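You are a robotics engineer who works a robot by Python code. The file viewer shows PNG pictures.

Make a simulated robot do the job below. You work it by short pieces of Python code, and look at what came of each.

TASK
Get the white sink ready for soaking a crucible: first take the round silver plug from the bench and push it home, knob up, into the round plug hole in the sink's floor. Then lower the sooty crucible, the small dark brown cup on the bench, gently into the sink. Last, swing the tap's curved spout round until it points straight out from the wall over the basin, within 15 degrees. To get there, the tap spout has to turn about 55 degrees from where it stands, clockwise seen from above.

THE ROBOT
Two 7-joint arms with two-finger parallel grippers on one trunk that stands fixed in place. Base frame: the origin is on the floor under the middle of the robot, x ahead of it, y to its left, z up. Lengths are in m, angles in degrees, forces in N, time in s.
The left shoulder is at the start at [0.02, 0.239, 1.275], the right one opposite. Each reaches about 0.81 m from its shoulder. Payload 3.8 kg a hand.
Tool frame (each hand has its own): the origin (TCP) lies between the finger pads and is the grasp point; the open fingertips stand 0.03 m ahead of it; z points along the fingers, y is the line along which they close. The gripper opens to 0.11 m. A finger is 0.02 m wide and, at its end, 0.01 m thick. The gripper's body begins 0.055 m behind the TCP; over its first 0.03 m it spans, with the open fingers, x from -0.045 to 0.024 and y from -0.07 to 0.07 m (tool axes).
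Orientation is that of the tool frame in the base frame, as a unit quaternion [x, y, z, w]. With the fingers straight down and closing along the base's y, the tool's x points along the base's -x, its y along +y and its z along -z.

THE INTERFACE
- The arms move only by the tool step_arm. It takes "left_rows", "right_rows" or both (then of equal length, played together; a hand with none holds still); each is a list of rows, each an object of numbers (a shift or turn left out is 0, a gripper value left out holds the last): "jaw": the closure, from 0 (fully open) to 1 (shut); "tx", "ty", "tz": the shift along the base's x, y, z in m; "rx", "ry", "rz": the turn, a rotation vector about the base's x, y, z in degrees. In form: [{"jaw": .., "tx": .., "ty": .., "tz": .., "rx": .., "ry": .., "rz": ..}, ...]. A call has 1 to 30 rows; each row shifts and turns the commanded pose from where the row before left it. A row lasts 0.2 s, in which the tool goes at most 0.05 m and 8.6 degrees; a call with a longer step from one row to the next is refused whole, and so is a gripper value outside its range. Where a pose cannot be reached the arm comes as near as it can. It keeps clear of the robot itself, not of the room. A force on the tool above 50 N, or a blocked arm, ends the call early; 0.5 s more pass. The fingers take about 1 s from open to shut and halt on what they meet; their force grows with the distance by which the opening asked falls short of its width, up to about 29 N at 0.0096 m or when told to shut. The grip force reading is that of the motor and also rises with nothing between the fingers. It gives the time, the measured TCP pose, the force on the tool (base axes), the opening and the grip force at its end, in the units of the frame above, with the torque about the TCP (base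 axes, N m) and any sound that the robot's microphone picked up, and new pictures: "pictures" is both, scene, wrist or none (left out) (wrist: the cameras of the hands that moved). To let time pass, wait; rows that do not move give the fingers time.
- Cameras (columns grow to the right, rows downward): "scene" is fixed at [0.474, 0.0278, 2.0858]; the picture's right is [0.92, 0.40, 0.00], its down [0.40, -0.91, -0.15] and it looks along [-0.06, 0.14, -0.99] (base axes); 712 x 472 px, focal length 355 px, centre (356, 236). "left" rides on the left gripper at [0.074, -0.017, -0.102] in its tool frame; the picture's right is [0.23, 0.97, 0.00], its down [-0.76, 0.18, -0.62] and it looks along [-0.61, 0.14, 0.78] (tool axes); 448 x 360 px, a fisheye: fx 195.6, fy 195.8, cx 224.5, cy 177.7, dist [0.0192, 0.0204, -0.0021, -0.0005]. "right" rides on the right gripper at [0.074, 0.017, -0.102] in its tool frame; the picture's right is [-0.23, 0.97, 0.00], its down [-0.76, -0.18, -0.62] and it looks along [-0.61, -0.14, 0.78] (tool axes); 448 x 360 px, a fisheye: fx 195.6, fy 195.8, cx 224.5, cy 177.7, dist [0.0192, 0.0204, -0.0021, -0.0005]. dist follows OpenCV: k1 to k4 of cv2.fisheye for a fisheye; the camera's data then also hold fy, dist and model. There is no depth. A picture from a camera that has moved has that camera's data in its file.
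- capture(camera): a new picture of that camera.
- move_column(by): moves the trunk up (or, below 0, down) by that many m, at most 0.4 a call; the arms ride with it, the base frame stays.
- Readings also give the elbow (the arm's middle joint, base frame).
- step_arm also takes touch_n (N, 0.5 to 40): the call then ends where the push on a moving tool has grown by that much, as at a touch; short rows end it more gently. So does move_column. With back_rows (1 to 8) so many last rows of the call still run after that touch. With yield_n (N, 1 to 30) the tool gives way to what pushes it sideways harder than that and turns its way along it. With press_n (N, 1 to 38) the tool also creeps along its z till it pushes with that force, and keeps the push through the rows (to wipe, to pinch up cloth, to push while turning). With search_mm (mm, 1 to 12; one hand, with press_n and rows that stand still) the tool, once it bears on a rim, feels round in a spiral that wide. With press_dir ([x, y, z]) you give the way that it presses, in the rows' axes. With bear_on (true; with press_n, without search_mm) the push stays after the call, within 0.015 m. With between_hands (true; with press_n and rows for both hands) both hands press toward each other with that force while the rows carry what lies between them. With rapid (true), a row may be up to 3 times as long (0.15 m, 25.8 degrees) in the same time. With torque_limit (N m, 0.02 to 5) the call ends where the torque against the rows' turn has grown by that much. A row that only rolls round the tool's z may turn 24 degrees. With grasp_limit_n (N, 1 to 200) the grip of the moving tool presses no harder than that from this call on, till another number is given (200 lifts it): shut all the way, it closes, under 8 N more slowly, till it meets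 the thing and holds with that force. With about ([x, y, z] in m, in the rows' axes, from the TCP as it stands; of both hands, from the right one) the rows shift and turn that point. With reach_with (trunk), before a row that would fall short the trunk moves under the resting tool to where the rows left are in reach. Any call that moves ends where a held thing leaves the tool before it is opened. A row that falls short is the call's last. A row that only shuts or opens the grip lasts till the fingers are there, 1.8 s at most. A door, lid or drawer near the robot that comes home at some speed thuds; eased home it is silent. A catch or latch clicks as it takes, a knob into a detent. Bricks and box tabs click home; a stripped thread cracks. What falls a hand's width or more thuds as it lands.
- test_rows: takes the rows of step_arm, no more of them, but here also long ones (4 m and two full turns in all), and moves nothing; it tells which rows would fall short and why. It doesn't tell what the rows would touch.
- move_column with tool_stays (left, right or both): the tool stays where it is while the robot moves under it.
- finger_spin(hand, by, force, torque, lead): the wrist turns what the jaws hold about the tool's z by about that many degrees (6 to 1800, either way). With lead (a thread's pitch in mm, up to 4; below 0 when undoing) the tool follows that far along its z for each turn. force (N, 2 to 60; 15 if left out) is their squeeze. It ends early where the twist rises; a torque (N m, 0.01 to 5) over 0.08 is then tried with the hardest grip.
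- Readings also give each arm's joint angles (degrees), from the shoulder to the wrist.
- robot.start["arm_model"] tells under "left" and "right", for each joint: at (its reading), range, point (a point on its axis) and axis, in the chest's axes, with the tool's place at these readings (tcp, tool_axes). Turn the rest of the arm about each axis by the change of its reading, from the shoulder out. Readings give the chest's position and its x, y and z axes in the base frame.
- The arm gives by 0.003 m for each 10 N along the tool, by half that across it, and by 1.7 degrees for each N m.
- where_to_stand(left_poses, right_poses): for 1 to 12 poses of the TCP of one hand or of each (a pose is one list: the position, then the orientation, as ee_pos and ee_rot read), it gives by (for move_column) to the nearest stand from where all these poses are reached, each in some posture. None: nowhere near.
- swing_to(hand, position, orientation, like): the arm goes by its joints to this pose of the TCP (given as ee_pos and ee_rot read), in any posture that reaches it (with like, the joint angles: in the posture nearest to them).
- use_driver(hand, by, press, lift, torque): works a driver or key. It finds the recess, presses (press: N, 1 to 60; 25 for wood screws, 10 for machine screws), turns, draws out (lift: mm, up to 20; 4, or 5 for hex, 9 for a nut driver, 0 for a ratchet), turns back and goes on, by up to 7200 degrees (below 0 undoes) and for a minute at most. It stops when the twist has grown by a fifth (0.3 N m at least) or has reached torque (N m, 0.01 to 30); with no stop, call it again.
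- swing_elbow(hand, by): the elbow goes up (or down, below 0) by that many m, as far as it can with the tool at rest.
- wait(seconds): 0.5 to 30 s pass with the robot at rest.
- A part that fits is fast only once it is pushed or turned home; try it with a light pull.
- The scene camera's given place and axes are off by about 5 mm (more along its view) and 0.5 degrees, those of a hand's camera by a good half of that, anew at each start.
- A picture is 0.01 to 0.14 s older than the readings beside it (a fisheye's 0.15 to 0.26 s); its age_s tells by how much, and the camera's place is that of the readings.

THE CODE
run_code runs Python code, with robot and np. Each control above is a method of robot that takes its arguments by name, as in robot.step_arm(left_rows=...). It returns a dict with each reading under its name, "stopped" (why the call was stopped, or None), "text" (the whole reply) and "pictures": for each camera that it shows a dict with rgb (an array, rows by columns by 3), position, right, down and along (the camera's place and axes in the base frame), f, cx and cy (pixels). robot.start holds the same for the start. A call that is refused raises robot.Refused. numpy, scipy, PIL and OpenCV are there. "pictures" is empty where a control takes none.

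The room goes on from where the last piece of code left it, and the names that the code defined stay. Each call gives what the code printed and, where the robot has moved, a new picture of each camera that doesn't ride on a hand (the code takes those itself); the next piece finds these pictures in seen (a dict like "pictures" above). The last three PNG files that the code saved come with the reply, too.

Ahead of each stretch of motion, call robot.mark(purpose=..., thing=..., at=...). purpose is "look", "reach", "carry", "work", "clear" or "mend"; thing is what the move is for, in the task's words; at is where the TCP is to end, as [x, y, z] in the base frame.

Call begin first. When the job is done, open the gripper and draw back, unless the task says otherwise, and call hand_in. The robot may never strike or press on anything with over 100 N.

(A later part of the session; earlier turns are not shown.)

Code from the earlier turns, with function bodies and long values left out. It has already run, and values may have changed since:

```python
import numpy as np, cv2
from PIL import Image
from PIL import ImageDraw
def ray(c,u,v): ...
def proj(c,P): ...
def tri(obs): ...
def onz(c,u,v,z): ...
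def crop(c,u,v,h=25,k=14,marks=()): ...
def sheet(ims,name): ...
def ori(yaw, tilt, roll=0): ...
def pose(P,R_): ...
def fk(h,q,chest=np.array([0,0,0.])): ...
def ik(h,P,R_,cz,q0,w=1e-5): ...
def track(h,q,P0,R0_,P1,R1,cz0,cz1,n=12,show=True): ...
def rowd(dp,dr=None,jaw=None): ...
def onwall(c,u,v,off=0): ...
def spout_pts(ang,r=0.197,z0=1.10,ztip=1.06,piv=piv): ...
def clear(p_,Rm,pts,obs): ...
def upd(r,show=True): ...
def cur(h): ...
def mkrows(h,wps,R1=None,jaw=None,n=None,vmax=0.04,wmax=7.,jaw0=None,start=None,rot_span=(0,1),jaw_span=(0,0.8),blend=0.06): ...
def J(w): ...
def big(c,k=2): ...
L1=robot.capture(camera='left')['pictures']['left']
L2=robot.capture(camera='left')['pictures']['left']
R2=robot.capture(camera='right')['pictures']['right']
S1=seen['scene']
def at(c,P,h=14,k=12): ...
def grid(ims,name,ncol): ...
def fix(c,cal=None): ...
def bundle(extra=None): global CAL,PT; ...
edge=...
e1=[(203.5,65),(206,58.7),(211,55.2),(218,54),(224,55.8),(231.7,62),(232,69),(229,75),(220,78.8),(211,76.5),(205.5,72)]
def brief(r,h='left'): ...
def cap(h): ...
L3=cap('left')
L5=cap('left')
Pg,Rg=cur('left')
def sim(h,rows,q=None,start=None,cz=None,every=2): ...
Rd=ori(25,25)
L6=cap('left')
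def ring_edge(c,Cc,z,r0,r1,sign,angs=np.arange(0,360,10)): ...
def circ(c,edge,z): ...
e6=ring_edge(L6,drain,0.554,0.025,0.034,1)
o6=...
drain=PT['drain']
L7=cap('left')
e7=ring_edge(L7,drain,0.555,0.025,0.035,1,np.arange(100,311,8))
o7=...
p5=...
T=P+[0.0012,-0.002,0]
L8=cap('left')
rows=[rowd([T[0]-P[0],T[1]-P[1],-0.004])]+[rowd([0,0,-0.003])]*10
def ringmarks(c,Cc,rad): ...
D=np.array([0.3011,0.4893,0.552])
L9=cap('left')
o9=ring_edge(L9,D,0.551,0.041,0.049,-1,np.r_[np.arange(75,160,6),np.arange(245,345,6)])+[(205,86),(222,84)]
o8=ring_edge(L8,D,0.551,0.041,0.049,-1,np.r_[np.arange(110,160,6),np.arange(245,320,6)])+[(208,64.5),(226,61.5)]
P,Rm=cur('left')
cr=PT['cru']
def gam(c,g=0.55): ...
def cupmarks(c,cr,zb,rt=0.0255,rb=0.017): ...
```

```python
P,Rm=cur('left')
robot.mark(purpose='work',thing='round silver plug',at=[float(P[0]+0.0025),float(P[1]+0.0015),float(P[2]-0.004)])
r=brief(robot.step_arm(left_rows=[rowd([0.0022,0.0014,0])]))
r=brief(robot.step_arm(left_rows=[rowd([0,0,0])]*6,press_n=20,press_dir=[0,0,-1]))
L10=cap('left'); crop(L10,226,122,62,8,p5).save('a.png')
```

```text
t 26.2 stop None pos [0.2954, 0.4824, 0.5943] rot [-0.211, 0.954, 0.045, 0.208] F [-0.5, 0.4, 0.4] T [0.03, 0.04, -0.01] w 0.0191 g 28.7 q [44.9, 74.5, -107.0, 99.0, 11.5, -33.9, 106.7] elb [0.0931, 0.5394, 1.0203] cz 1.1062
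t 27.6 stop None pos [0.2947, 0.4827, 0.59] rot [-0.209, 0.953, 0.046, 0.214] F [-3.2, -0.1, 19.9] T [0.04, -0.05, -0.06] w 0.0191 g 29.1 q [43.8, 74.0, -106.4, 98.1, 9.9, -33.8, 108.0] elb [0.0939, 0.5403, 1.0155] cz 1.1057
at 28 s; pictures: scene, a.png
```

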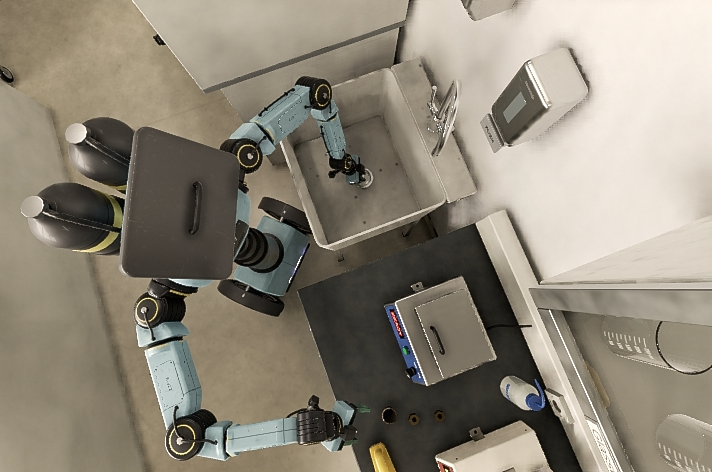

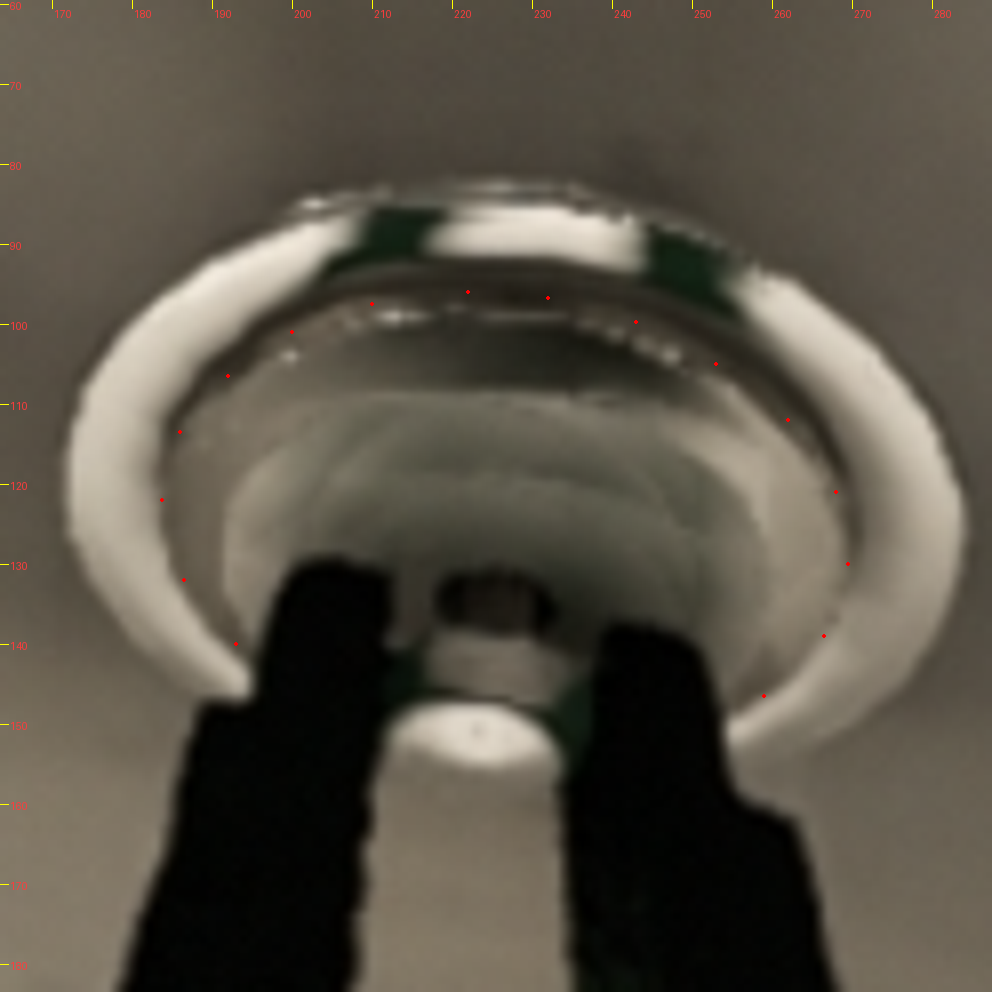

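```python
r=brief(robot.wait(seconds=0.5))
print(r['text'])
```

```text
t 28.1 stop None pos [0.2948, 0.4827, 0.59] rot [-0.21, 0.953, 0.047, 0.216] F [-3.7, 0.2, 19.7] T [0.08, -0.07, -0.05] w 0.0191 g 29.3 q [43.8, 74.0, -106.4, 98.1, 9.8, -33.8, 108.1] elb [0.0939, 0.5403, 1.0155] cz 1.1057
time: 28.1
left_ee_pos: [0.2948, 0.4827, 0.59]
left_ee_rot: [-0.21, 0.953, 0.047, 0.216]
left_force: [-3.7, 0.2, 19.7]
left_mean force: [-2.84, -0.12, 18.85]
left_torque: [0.08, -0.07, -0.05]
left_gripper_width: 0.0191
left_grasp_force: 29.3
left_joint angles: [43.8, 74.0, -106.4, 98.1, 9.8, -33.8, 108.1]
left_elbow: [0.0939, 0.5403, 1.0155]
right_ee_pos: [0.631, -0.3145, 1.0175]
right_ee_rot: [-0.001, 0.946, 0.003, 0.325]
right_force: [-0.3, -0.4, 0.2]
right_mean force: [-0.23, 0.43, -0.19]
right_torque: [0.03, -0.01, 0.01]
right_gripper_width: 0.0789
right_grasp_force: 0.0
right_joint angles: [99.1, 48.2, -93.3, 82.8, -107.1, 63.5, -140.9]
right_elbow: [0.2543, -0.4623, 1.1436]
trunk travel left (down, up): [-0.203, 0.367]
chest position: [-0.0008, -0.0007, 1.1057]
chest axes: [[1.0, 0.0, 0.0009], [0.0, 1.0, 0.0011], [-0.0009, -0.0011, 1.0]]
at 28 s; pictures: scene
```

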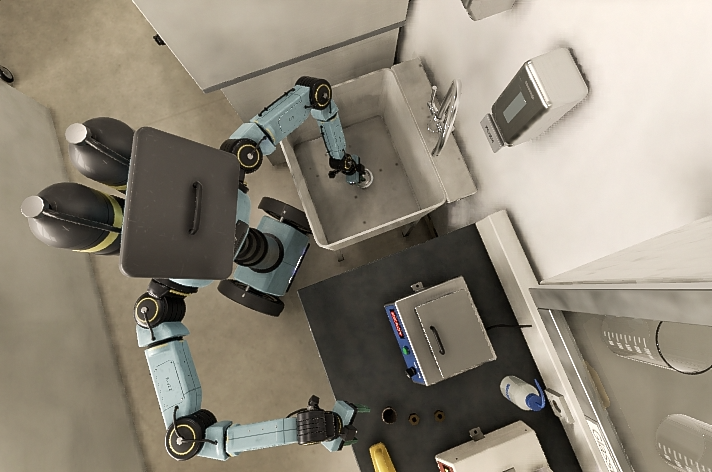

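```python
r=brief(robot.step_arm(left_rows=[rowd([0,0,0.002])]*2+[rowd([0,0,0])]*2))
print(r.get('left_mean force'))
for i in range(6):
    if r['left_mean force'][2]<-2.0 or r['left_ee_pos'][2]>0.5965: break
    r=brief(robot.step_arm(left_rows=[rowd([0,0,0.0012 if r['left_force'][2]<5 else 0.002])]+[rowd([0,0,0])]*2)); print(r.get('left_mean force'))
L11=cap('left'); crop(L11,226,122,62,8,p5).save('a.png')
```

```text
t 29.0 stop None pos [0.295, 0.4827, 0.5901] rot [-0.21, 0.954, 0.046, 0.211] F [-1.0, 0.3, 9.4] T [0.03, -0.06, 0.02] w 0.0191 g 29.0 q [43.9, 74.1, -106.4, 98.2, 10.4, -33.7, 107.5] elb [0.0926, 0.5404, 1.0159] cz 1.1058
[-1.23, 0.39, 8.73]
t 29.7 stop None pos [0.295, 0.4827, 0.5901] rot [-0.211, 0.953, 0.046, 0.211] F [-1.1, 0.7, 6.3] T [0.04, -0.05, -0.01] w 0.0191 g 29.0 q [43.9, 74.1, -106.3, 98.3, 10.5, -33.8, 107.5] elb [0.0926, 0.5404, 1.0159] cz 1.1058
[-0.92, -0.26, 6.05]
t 30.4 stop None pos [0.2942, 0.4823, 0.5903] rot [-0.209, 0.954, 0.045, 0.21] F [-1.1, -0.3, 1.4] T [0.03, -0.01, 0.0] w 0.0191 g 28.4 q [44.1, 74.2, -106.5, 98.5, 11.0, -33.8, 107.0] elb [0.0926, 0.5404, 1.0159] cz 1.1065
[0.2, -0.23, 0.33]
t 31.1 stop None pos [0.2942, 0.4825, 0.5925] rot [-0.211, 0.954, 0.045, 0.209] F [0.5, -0.1, -0.6] T [0.02, 0.02, 0.0] w 0.0191 g 29.4 q [44.2, 74.3, -106.5, 98.7, 11.3, -33.9, 106.8] elb [0.0958, 0.5403, 1.0168] cz 1.1065
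[0.34, 0.35, -0.4]
t 31.8 stop None pos [0.2944, 0.4829, 0.5931] rot [-0.21, 0.954, 0.045, 0.21] F [-0.8, 0.4, -0.5] T [0.01, 0.01, -0.04] w 0.0191 g 29.2 q [44.3, 74.5, -106.4, 98.9, 11.4, -34.0, 106.6] elb [0.0939, 0.5412, 1.0172] cz 1.1065
[-0.15, -0.29, -0.15]
t 32.5 stop None pos [0.2949, 0.4833, 0.5931] rot [-0.21, 0.954, 0.045, 0.21] F [0.5, 0.4, -0.1] T [0.01, -0.03, 0.0] w 0.0191 g 29.2 q [44.3, 74.7, -106.4, 99.0, 11.5, -33.9, 106.5] elb [0.092, 0.5416, 1.0204] cz 1.1065
[0.04, -0.28, -0.34]
t 33.2 stop None pos [0.2968, 0.4819, 0.5949] rot [-0.21, 0.954, 0.045, 0.21] F [0.0, 0.6, -1.1] T [-0.01, -0.03, 0.02] w 0.0191 g 29.0 q [44.5, 74.7, -106.4, 99.2, 11.6, -34.1, 106.3] elb [0.092, 0.5416, 1.0204] cz 1.1065
[-0.21, -0.43, -0.31]
at 33 s; pictures: scene, a.png
```

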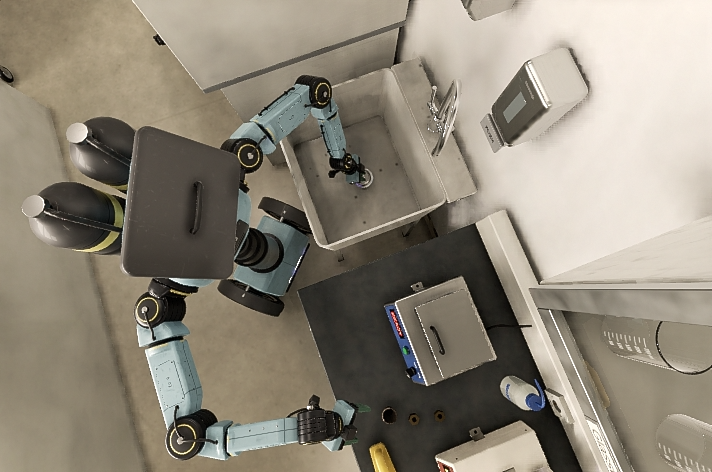

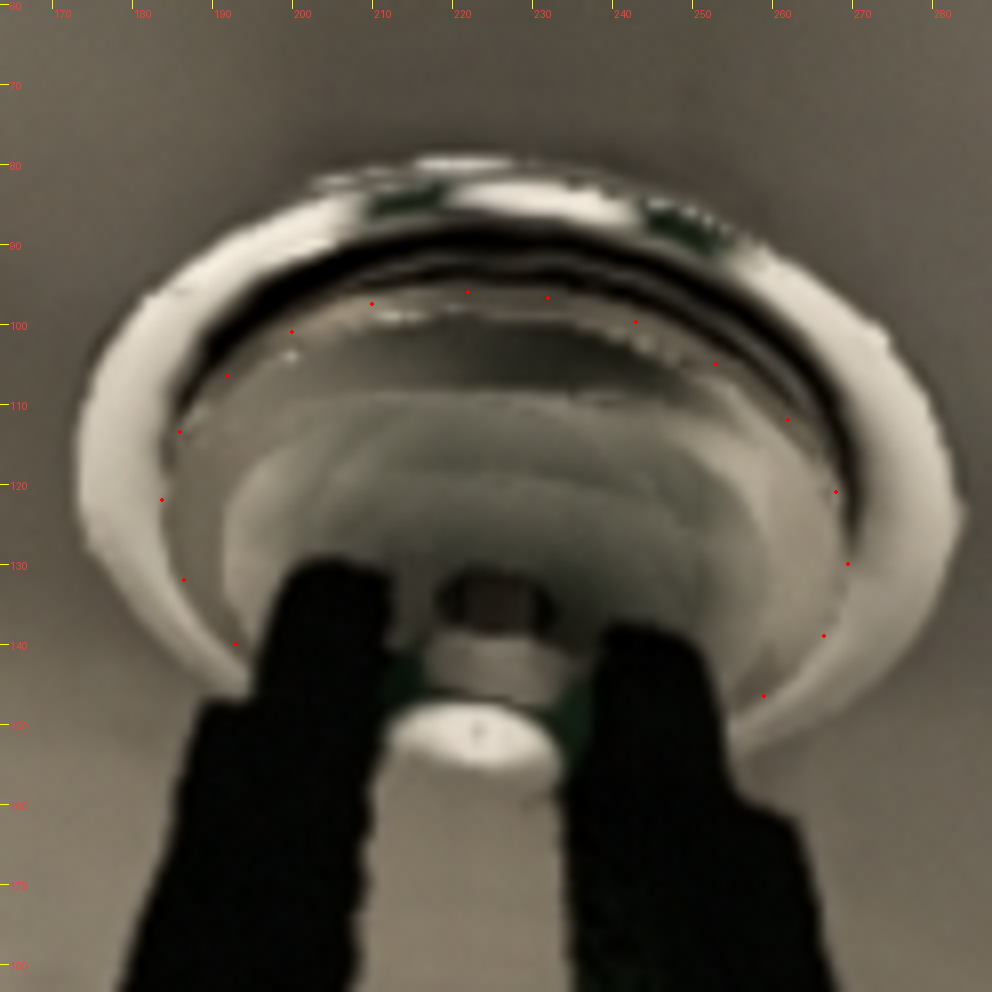

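```python
def capavg(h,n=4):
    cs=[cap(h) for i in range(n)]; o=dict(cs[-1]); o['rgb']=np.mean([c['rgb'] for c in cs],axis=0).astype(np.uint8); return o
S2=capavg('scene')
P,Rm=cur('left')
c5=circ(fix(L5),p5,0.862)[0]; dt=Rg.inv().apply(np.r_[c5[:2],0.862]-Pg)
dn=P+Rm.apply(dt); print(dn)
sheet([crop(S1,362,177,15,16),crop(S2,362,177,15,16),crop(S2,362,177,15,16,ringmarks(S2,dn,0.035)+ringmarks(S2,D,0.045))],'a.png')
sheet([crop(gam(L3),222,115,50,8),crop(gam(L2),213,195,25,16,ringmarks(L2,[*PT['nut'][:2],0.858],0.0165)+ringmarks(L2,PT['nut'],0.0165))],'b.png')
sheet([crop(c,226,112,60,4) for c in (L9,L10,L11)],'c.png')
```

```text
[0.3043 0.4896 0.5546]
at 33 s; pictures: a.png, b.png, c.png
```

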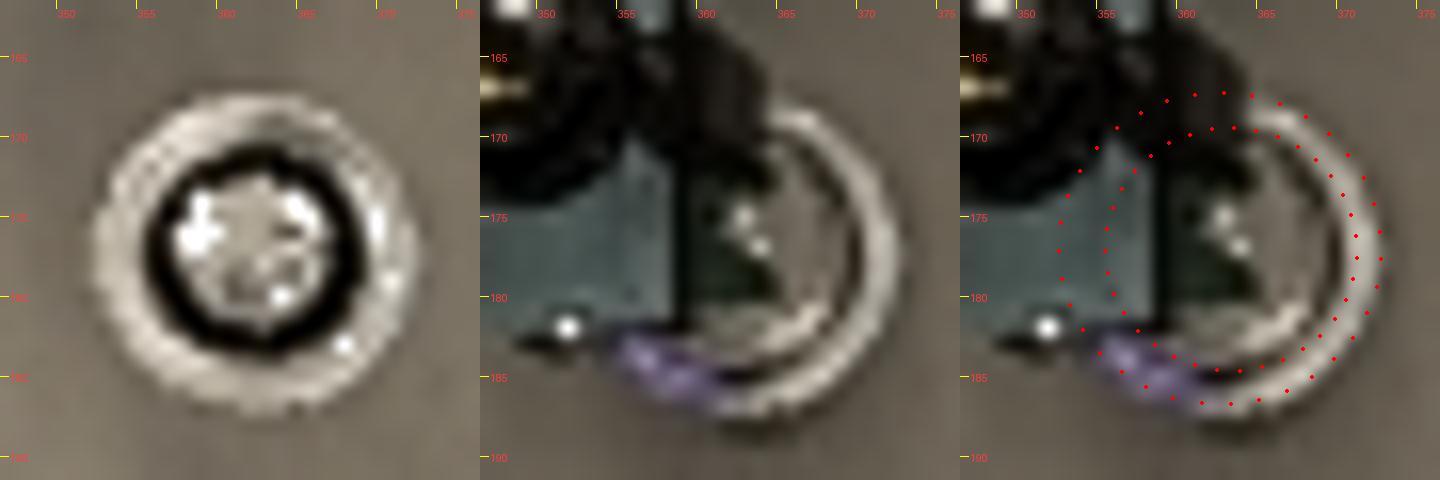

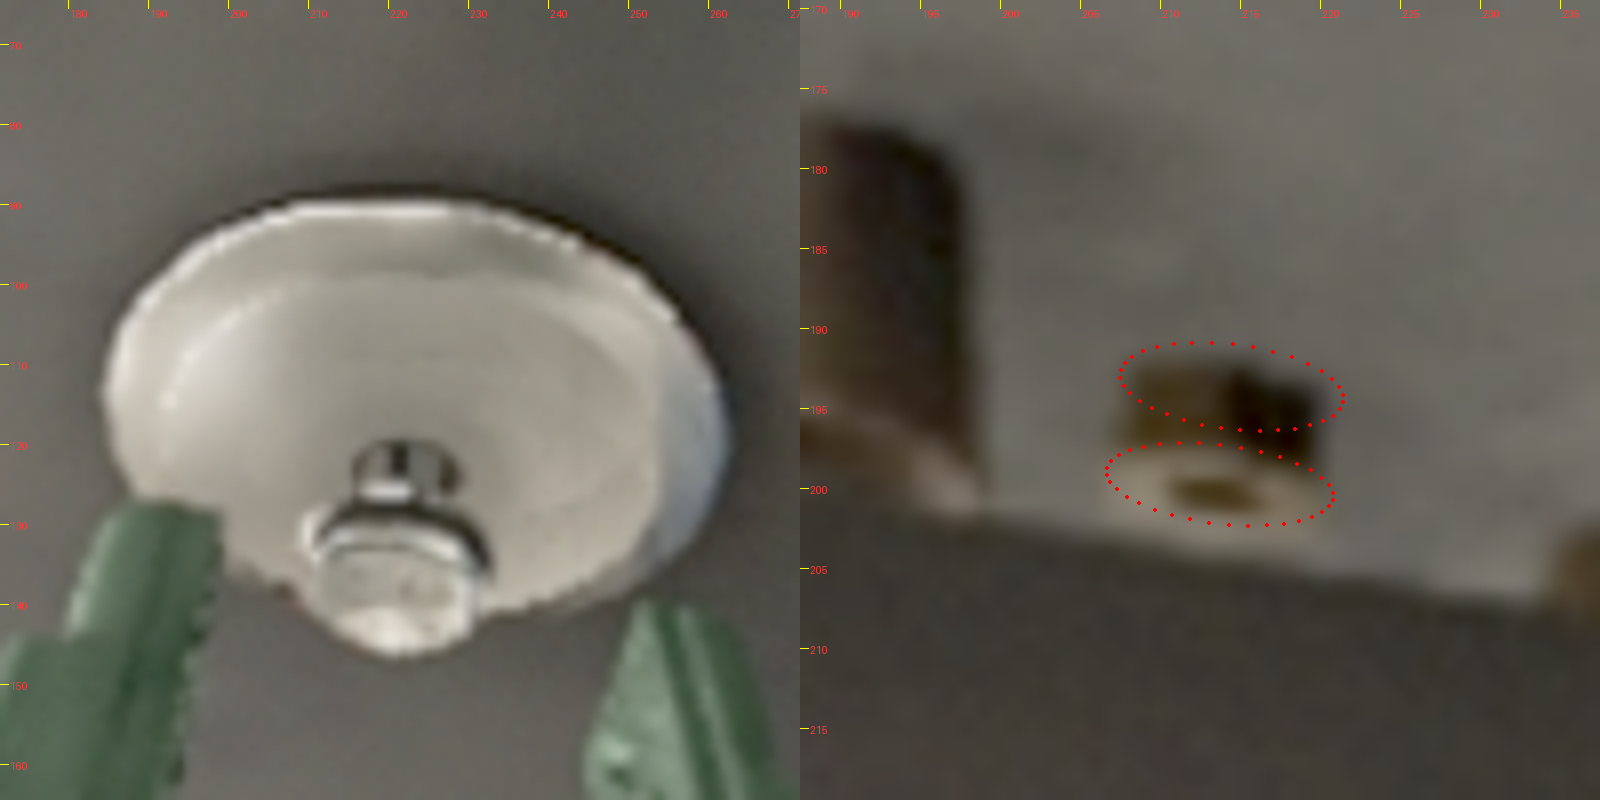

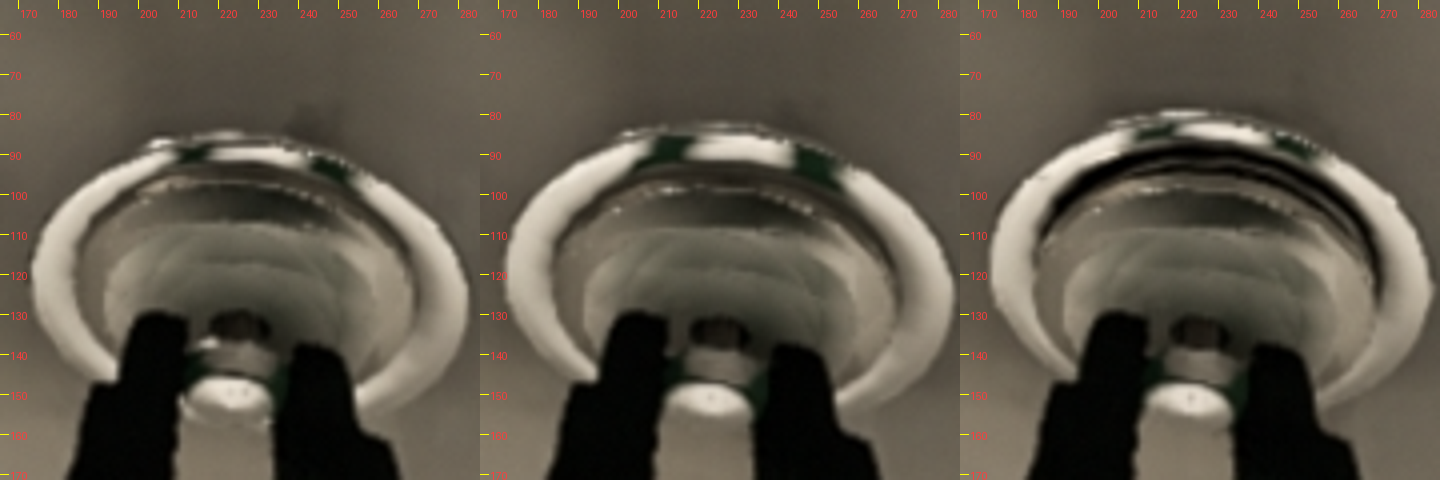

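```python
T=np.array([0.298,0.4845,0.590])
robot.mark(purpose='work',thing='round silver plug',at=[float(x) for x in T])
P,Rm=cur('left')
r=brief(robot.step_arm(left_rows=mkrows('left',[T+[0,0,0.022]],Rd,vmax=0.008)))
L12=capavg('left'); S3=capavg('scene')
P,Rm=cur('left')
r=brief(robot.step_arm(left_rows=[rowd([T[0]-P[0],T[1]-P[1],-0.005])]+[rowd([0,0,-0.004])]*3+[rowd([0,0,-0.002])]*7,touch_n=4))
L13=capavg('left'); S4=capavg('scene')
sheet([crop(c,226,112,60,6) for c in (L12,L13)],'c.png')
sheet([crop(c,362,177,15,20) for c in (S3,S4)],'a.png')
```

```text
t 34.5 stop None pos [0.2966, 0.4858, 0.6131] rot [-0.21, 0.954, 0.045, 0.21] F [0.4, -0.8, 0.1] T [0.0, -0.01, 0.01] w 0.0191 g 29.2 q [46.2, 77.4, -106.1, 102.1, 14.5, -34.8, 102.9] elb [0.0841, 0.547, 1.0345] cz 1.1065
t 36.6 stop stopped in row 8 (left hand): the force on the tool changed by as much as was asked; the commanded pose now lies on the row's line, as far along as the tool got pos [0.2965, 0.4833, 0.591] rot [-0.211, 0.953, 0.048, 0.211] F [-0.5, -0.3, 1.1] T [-0.02, 0.01, 0.02] w 0.0191 g 29.1 q [43.3, 74.0, -105.3, 98.2, 11.3, -34.3, 106.6] elb [0.0963, 0.5435, 1.0163] cz 1.1065
  >> stopped in row 8 (left hand): the force on the tool changed by as much as was asked; the commanded pose now lies on the row's line, as far along as the tool got
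at 37 s; pictures: scene, c.png, a.png
```

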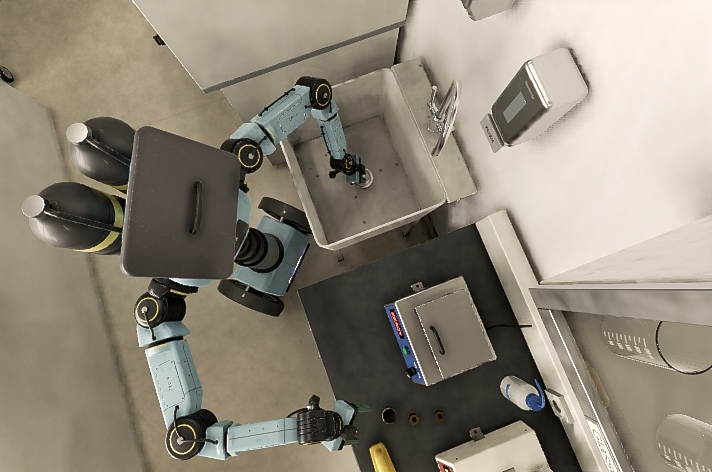

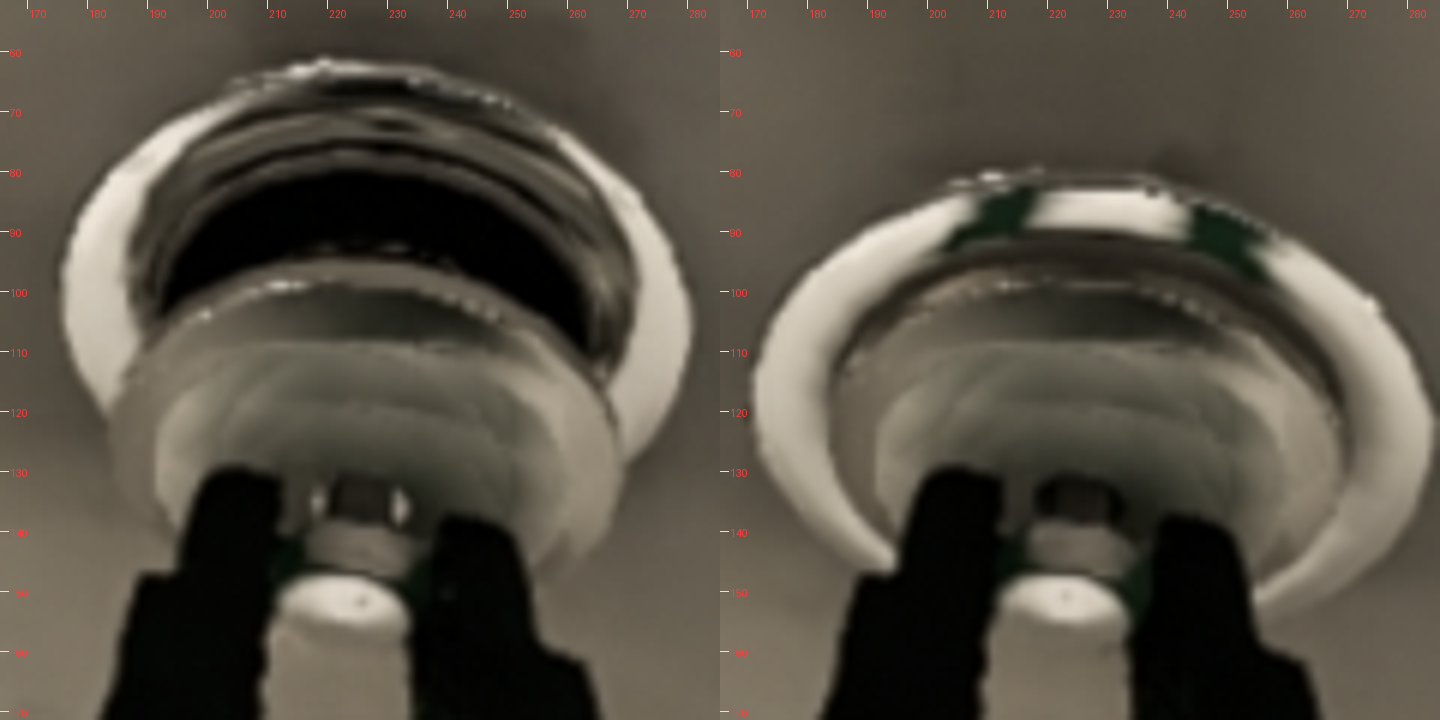

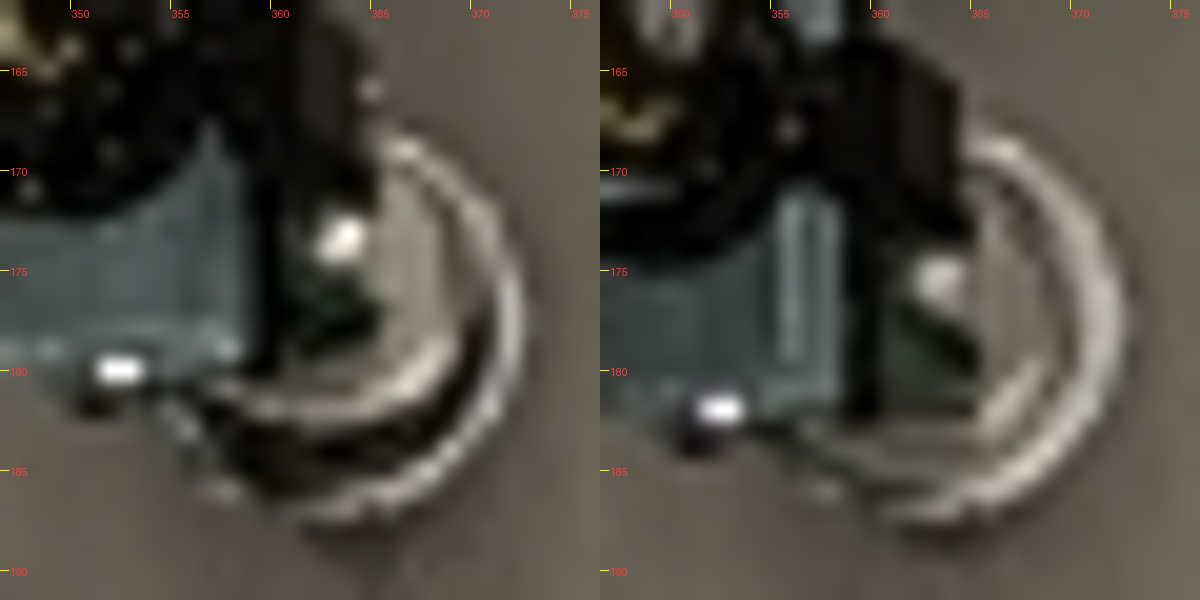

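```python
r=robot.step_arm(left_rows=[rowd([0,0,0])]*7,press_n=32,press_dir=[0,0,-1]); brief(r); print(r.get('left_mean force'))
L14=capavg('left'); S5=capavg('scene')
sheet([crop(c,226,112,60,6) for c in (L13,L14)],'c.png')
sheet([crop(c,362,177,15,20) for c in (S4,S5)],'a.png')
```

```text
t 38.2 stop None pos [0.297, 0.4841, 0.5874] rot [-0.21, 0.952, 0.05, 0.218] F [-4.0, -0.1, 31.8] T [0.02, -0.04, -0.08] w 0.0189 g 28.9 q [42.0, 73.3, -104.5, 97.1, 9.4, -34.1, 108.1] elb [0.096, 0.539, 1.0116] cz 1.1063
[-4.79, -0.28, 23.26]
at 38 s; pictures: scene, c.png, a.png
```

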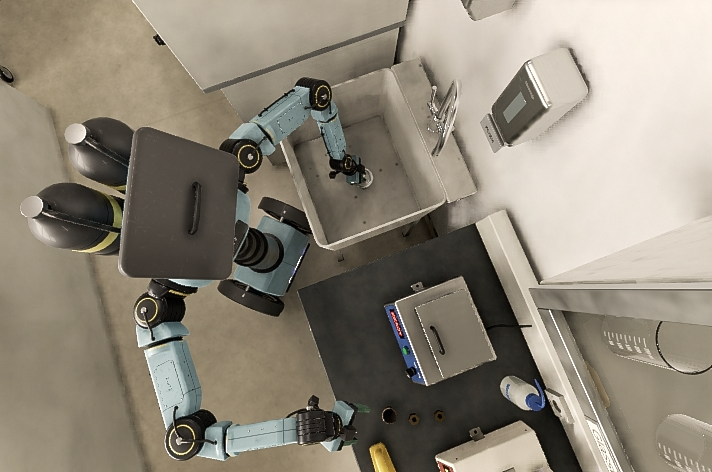

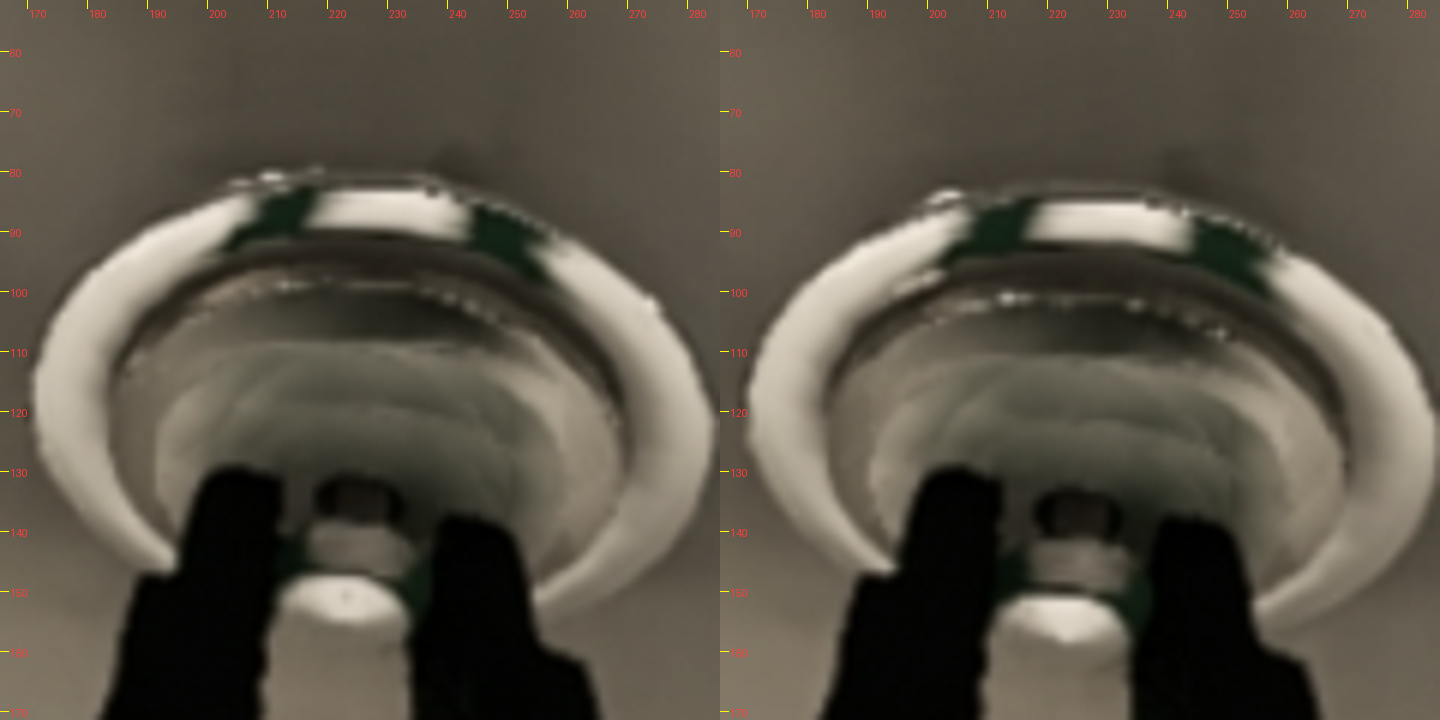

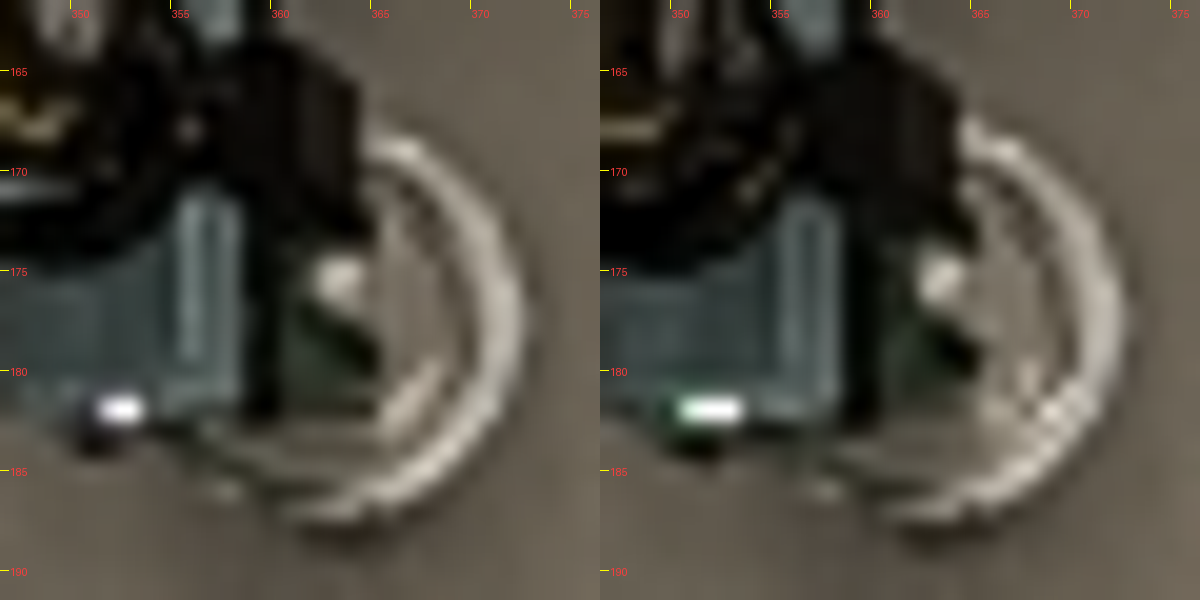

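```python
r=brief(robot.step_arm(left_rows=[rowd([0,0,0.0035])]*3+[rowd([0,0,0])]*3)); print(r.get('left_mean force'))
f0=r['left_mean force'][2]
r=brief(robot.step_arm(left_rows=[rowd([0,0,0.0005])]*int(round((max(f0,0)/2.5+3.5)/0.5)),touch_n=float(max(f0,0)+2.5)))
r=brief(robot.wait(seconds=0.5)); print(r.get('left_mean force'))
L15=capavg('left')
sheet([crop(c,226,112,60,6) for c in (L14,L15)],'c.png')
```

```text
t 39.5 stop None pos [0.2973, 0.4841, 0.5877] rot [-0.211, 0.953, 0.048, 0.212] F [-0.3, 1.1, 2.7] T [0.02, -0.15, 0.01] w 0.0189 g 28.8 q [42.3, 73.6, -104.4, 97.5, 10.9, -34.1, 106.8] elb [0.0927, 0.54, 1.0133] cz 1.1048
[-0.23, 0.3, 3.79]
t 41.7 stop None pos [0.2976, 0.4826, 0.5904] rot [-0.211, 0.953, 0.048, 0.21] F [0.1, 0.7, -0.6] T [0.0, 0.01, 0.01] w 0.0189 g 29.2 q [42.7, 74.0, -104.5, 98.1, 12.0, -34.3, 105.8] elb [0.0919, 0.5387, 1.0162] cz 1.1048
t 42.2 stop None pos [0.2977, 0.4827, 0.5905] rot [-0.211, 0.953, 0.048, 0.21] F [0.5, -0.3, 0.2] T [0.01, -0.02, -0.05] w 0.0189 g 28.9 q [42.7, 74.0, -104.5, 98.1, 11.9, -34.2, 105.8] elb [0.0919, 0.5387, 1.0162] cz 1.1048
[-0.2, 0.07, -0.54]
at 42 s; pictures: scene, c.png
```

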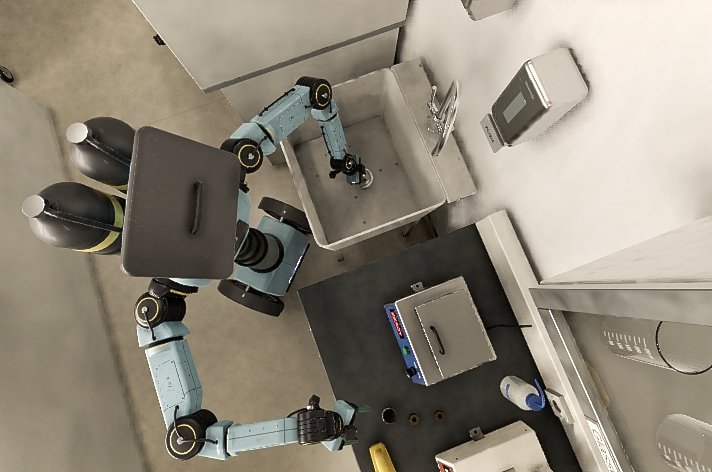

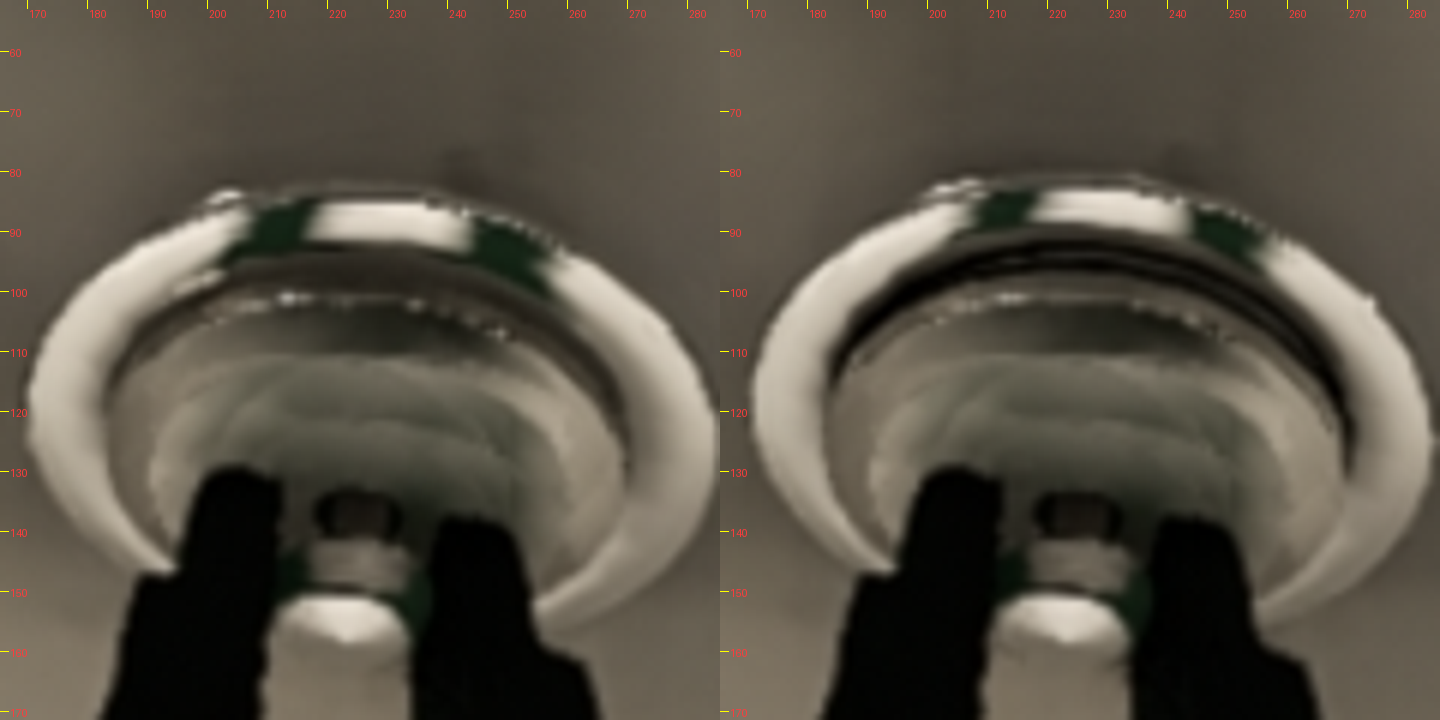

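```python
def topview(c,Cc,z,half=0.052,n=700,yaw=25,rings=()):
    cf=fix(c); a=np.radians(yaw); f_=np.array([np.cos(a),np.sin(a),0]); l_=np.array([-np.sin(a),np.cos(a),0])
    g=np.linspace(-half,half,n); X,Y=np.meshgrid(g,g)
    Pw=np.array([Cc[0],Cc[1],z])+X[...,None]*l_+Y[...,None]*f_
    d=Pw-cf['position']; x,y,zz=d@cf['right'],d@cf['down'],d@cf['along']
    if c.get('model')=='fisheye':
        rr=np.hypot(x,y); th=np.arctan2(rr,zz); k=c['dist']; rd=th*(1+k[0]*th**2+k[1]*th**4+k[2]*th**6+k[3]*th**8)
        u=c['cx']+c['f']*rd*x/rr; v=c['cy']+c['fy']*rd*y/rr
    else: u=c['cx']+c['f']*x/zz; v=c['cy']+c['f']*y/zz
    im=Image.fromarray(cv2.remap(c['rgb'],u.astype(np.float32),v.astype(np.float32),cv2.INTER_CUBIC)); dr=ImageDraw.Draw(im)
    for rad in rings:
        for t in np.linspace(0,2*np.pi,48):
            px=n/2+rad/half*n/2*np.cos(t); py=n/2+rad/half*n/2*np.sin(t); dr.ellipse([px-1,py-1,px+1,py+1],fill=(255,0,0))
    return im
ims=[]
for c in (L6,L7,L9,L10,L14,L15):
    o=ring_edge(c,D,0.551,0.041,0.050,-1,np.r_[np.arange(75,160,6),np.arange(245,345,6)] if c not in (L7,) else np.r_[np.arange(90,160,6),np.arange(250,330,6)])
    cc=circ(fix(c),o,0.551); print(cc)
    ims.append(topview(c,cc[0],0.551,n=520,rings=(0.0,0.03,0.035,0.045)))
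grid(ims,'a.png',3)
```

```text
Traceback (most recent call last):
  File "code30", line 18, in <module>
    o=ring_edge(c,D,0.551,0.041,0.050,-1,np.r_[np.arange(75,160,6),np.arange(245,345,6)] if c not in (L7,) else np.r_[np.arange(90,160,6),np.arange(250,330,6)])
                                                                                            ^^^^^^^^^^^^^^
ValueError: The truth value of an array with more than one element is ambiguous. Use a.any() or a.all()
at 42 s; pictures: none, as the robot has not moved
```

```python
ims=[]
for c in (L6,L7,L9,L10,L14,L15):
    o=ring_edge(c,D,0.551,0.041,0.050,-1,np.r_[np.arange(75,160,6),np.arange(245,345,6)] if c is not L7 else np.r_[np.arange(90,160,6),np.arange(250,330,6)])
    cc=circ(fix(c),o,0.551); print(cc)
    ims.append(topview(c,cc[0],0.551,n=520,rings=(0.0,0.03,0.035,0.045)))
grid(ims,'a.png',3)
```

```text
(array([0.3018, 0.4893, 0.0449]), 0.00019)
(array([0.3018, 0.4895, 0.0446]), 0.00014)
(array([0.3028, 0.4902, 0.0453]), 9e-05)
(array([0.3027, 0.4897, 0.0455]), 0.00015)
(array([0.3013, 0.489 , 0.0447]), 5e-05)
(array([0.3024, 0.489 , 0.045 ]), 0.0001)
at 42 s; pictures: a.png
```

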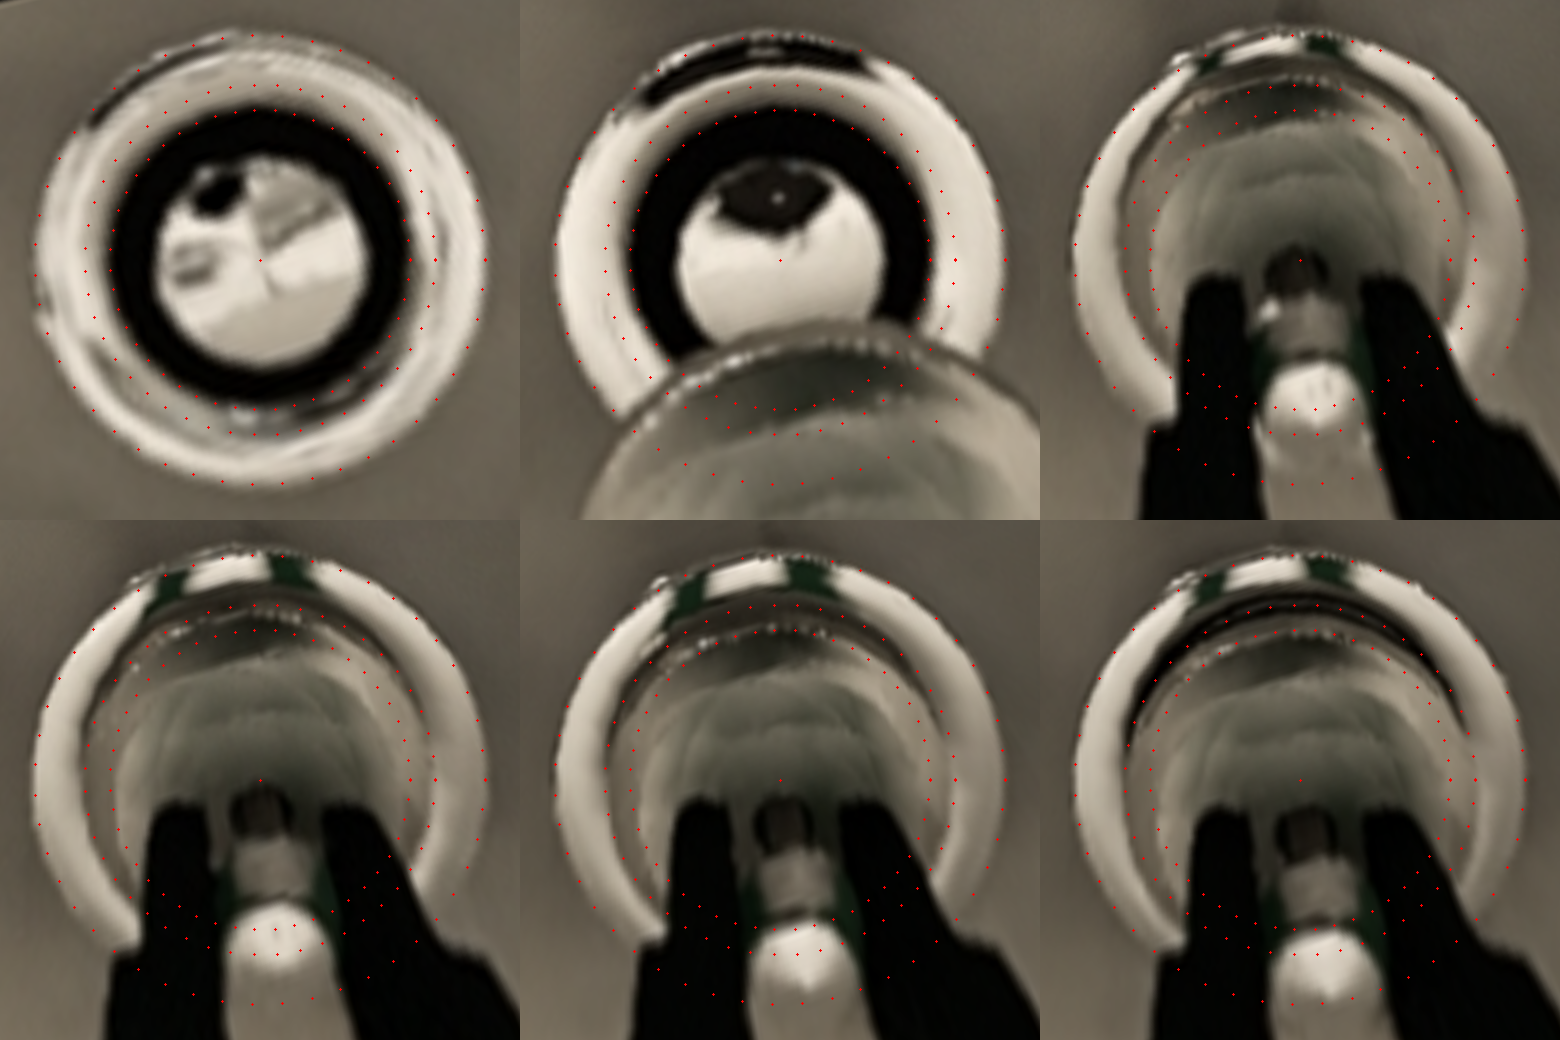

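```python
T=np.array([0.2968,0.4843,0.5877])
robot.mark(purpose='work',thing='round silver plug',at=[float(x) for x in T])
P,Rm=cur('left')
up=mkrows('left',[T+[0,0,0.045]],Rd,vmax=0.018)
dn=mkrows('left',[T+[0,0,0.005]],None,vmax=0.014,start=(T+[0,0,0.045],Rd))
r=brief(robot.step_arm(left_rows=up+dn))
r=robot.step_arm(left_rows=[rowd([0,0,0])]*4,press_n=25,press_dir=[0,0,-1],search_mm=4); brief(r); print(r.get('left_mean force'))
L16=capavg('left'); S6=capavg('scene')
sheet([crop(c,226,112,64,6) for c in (L14,L16)],'c.png')
```

```text
t 44.2 stop None pos [0.2978, 0.4855, 0.5932] rot [-0.211, 0.953, 0.05, 0.213] F [-1.0, -0.9, -1.3] T [-0.01, 0.01, 0.02] w 0.0189 g 29.4 q [41.4, 74.5, -102.9, 98.5, 11.3, -34.4, 105.8] elb [0.0894, 0.5399, 1.0176] cz 1.1048
t 61.7 stop None pos [0.2951, 0.4842, 0.587] rot [-0.213, 0.952, 0.048, 0.214] F [-2.1, -3.0, 8.2] T [-0.14, -0.01, -0.09] w 0.0188 g 29.3 q [37.4, 74.1, -98.7, 97.4, 11.0, -33.8, 105.2] elb [0.0864, 0.5409, 1.0121] cz 1.1048
  >> the left tool went since the first touch: [-0.0009, 0.0001, 0.0]
[-0.28, 0.08, 7.37]
at 62 s; pictures: scene, c.png
```

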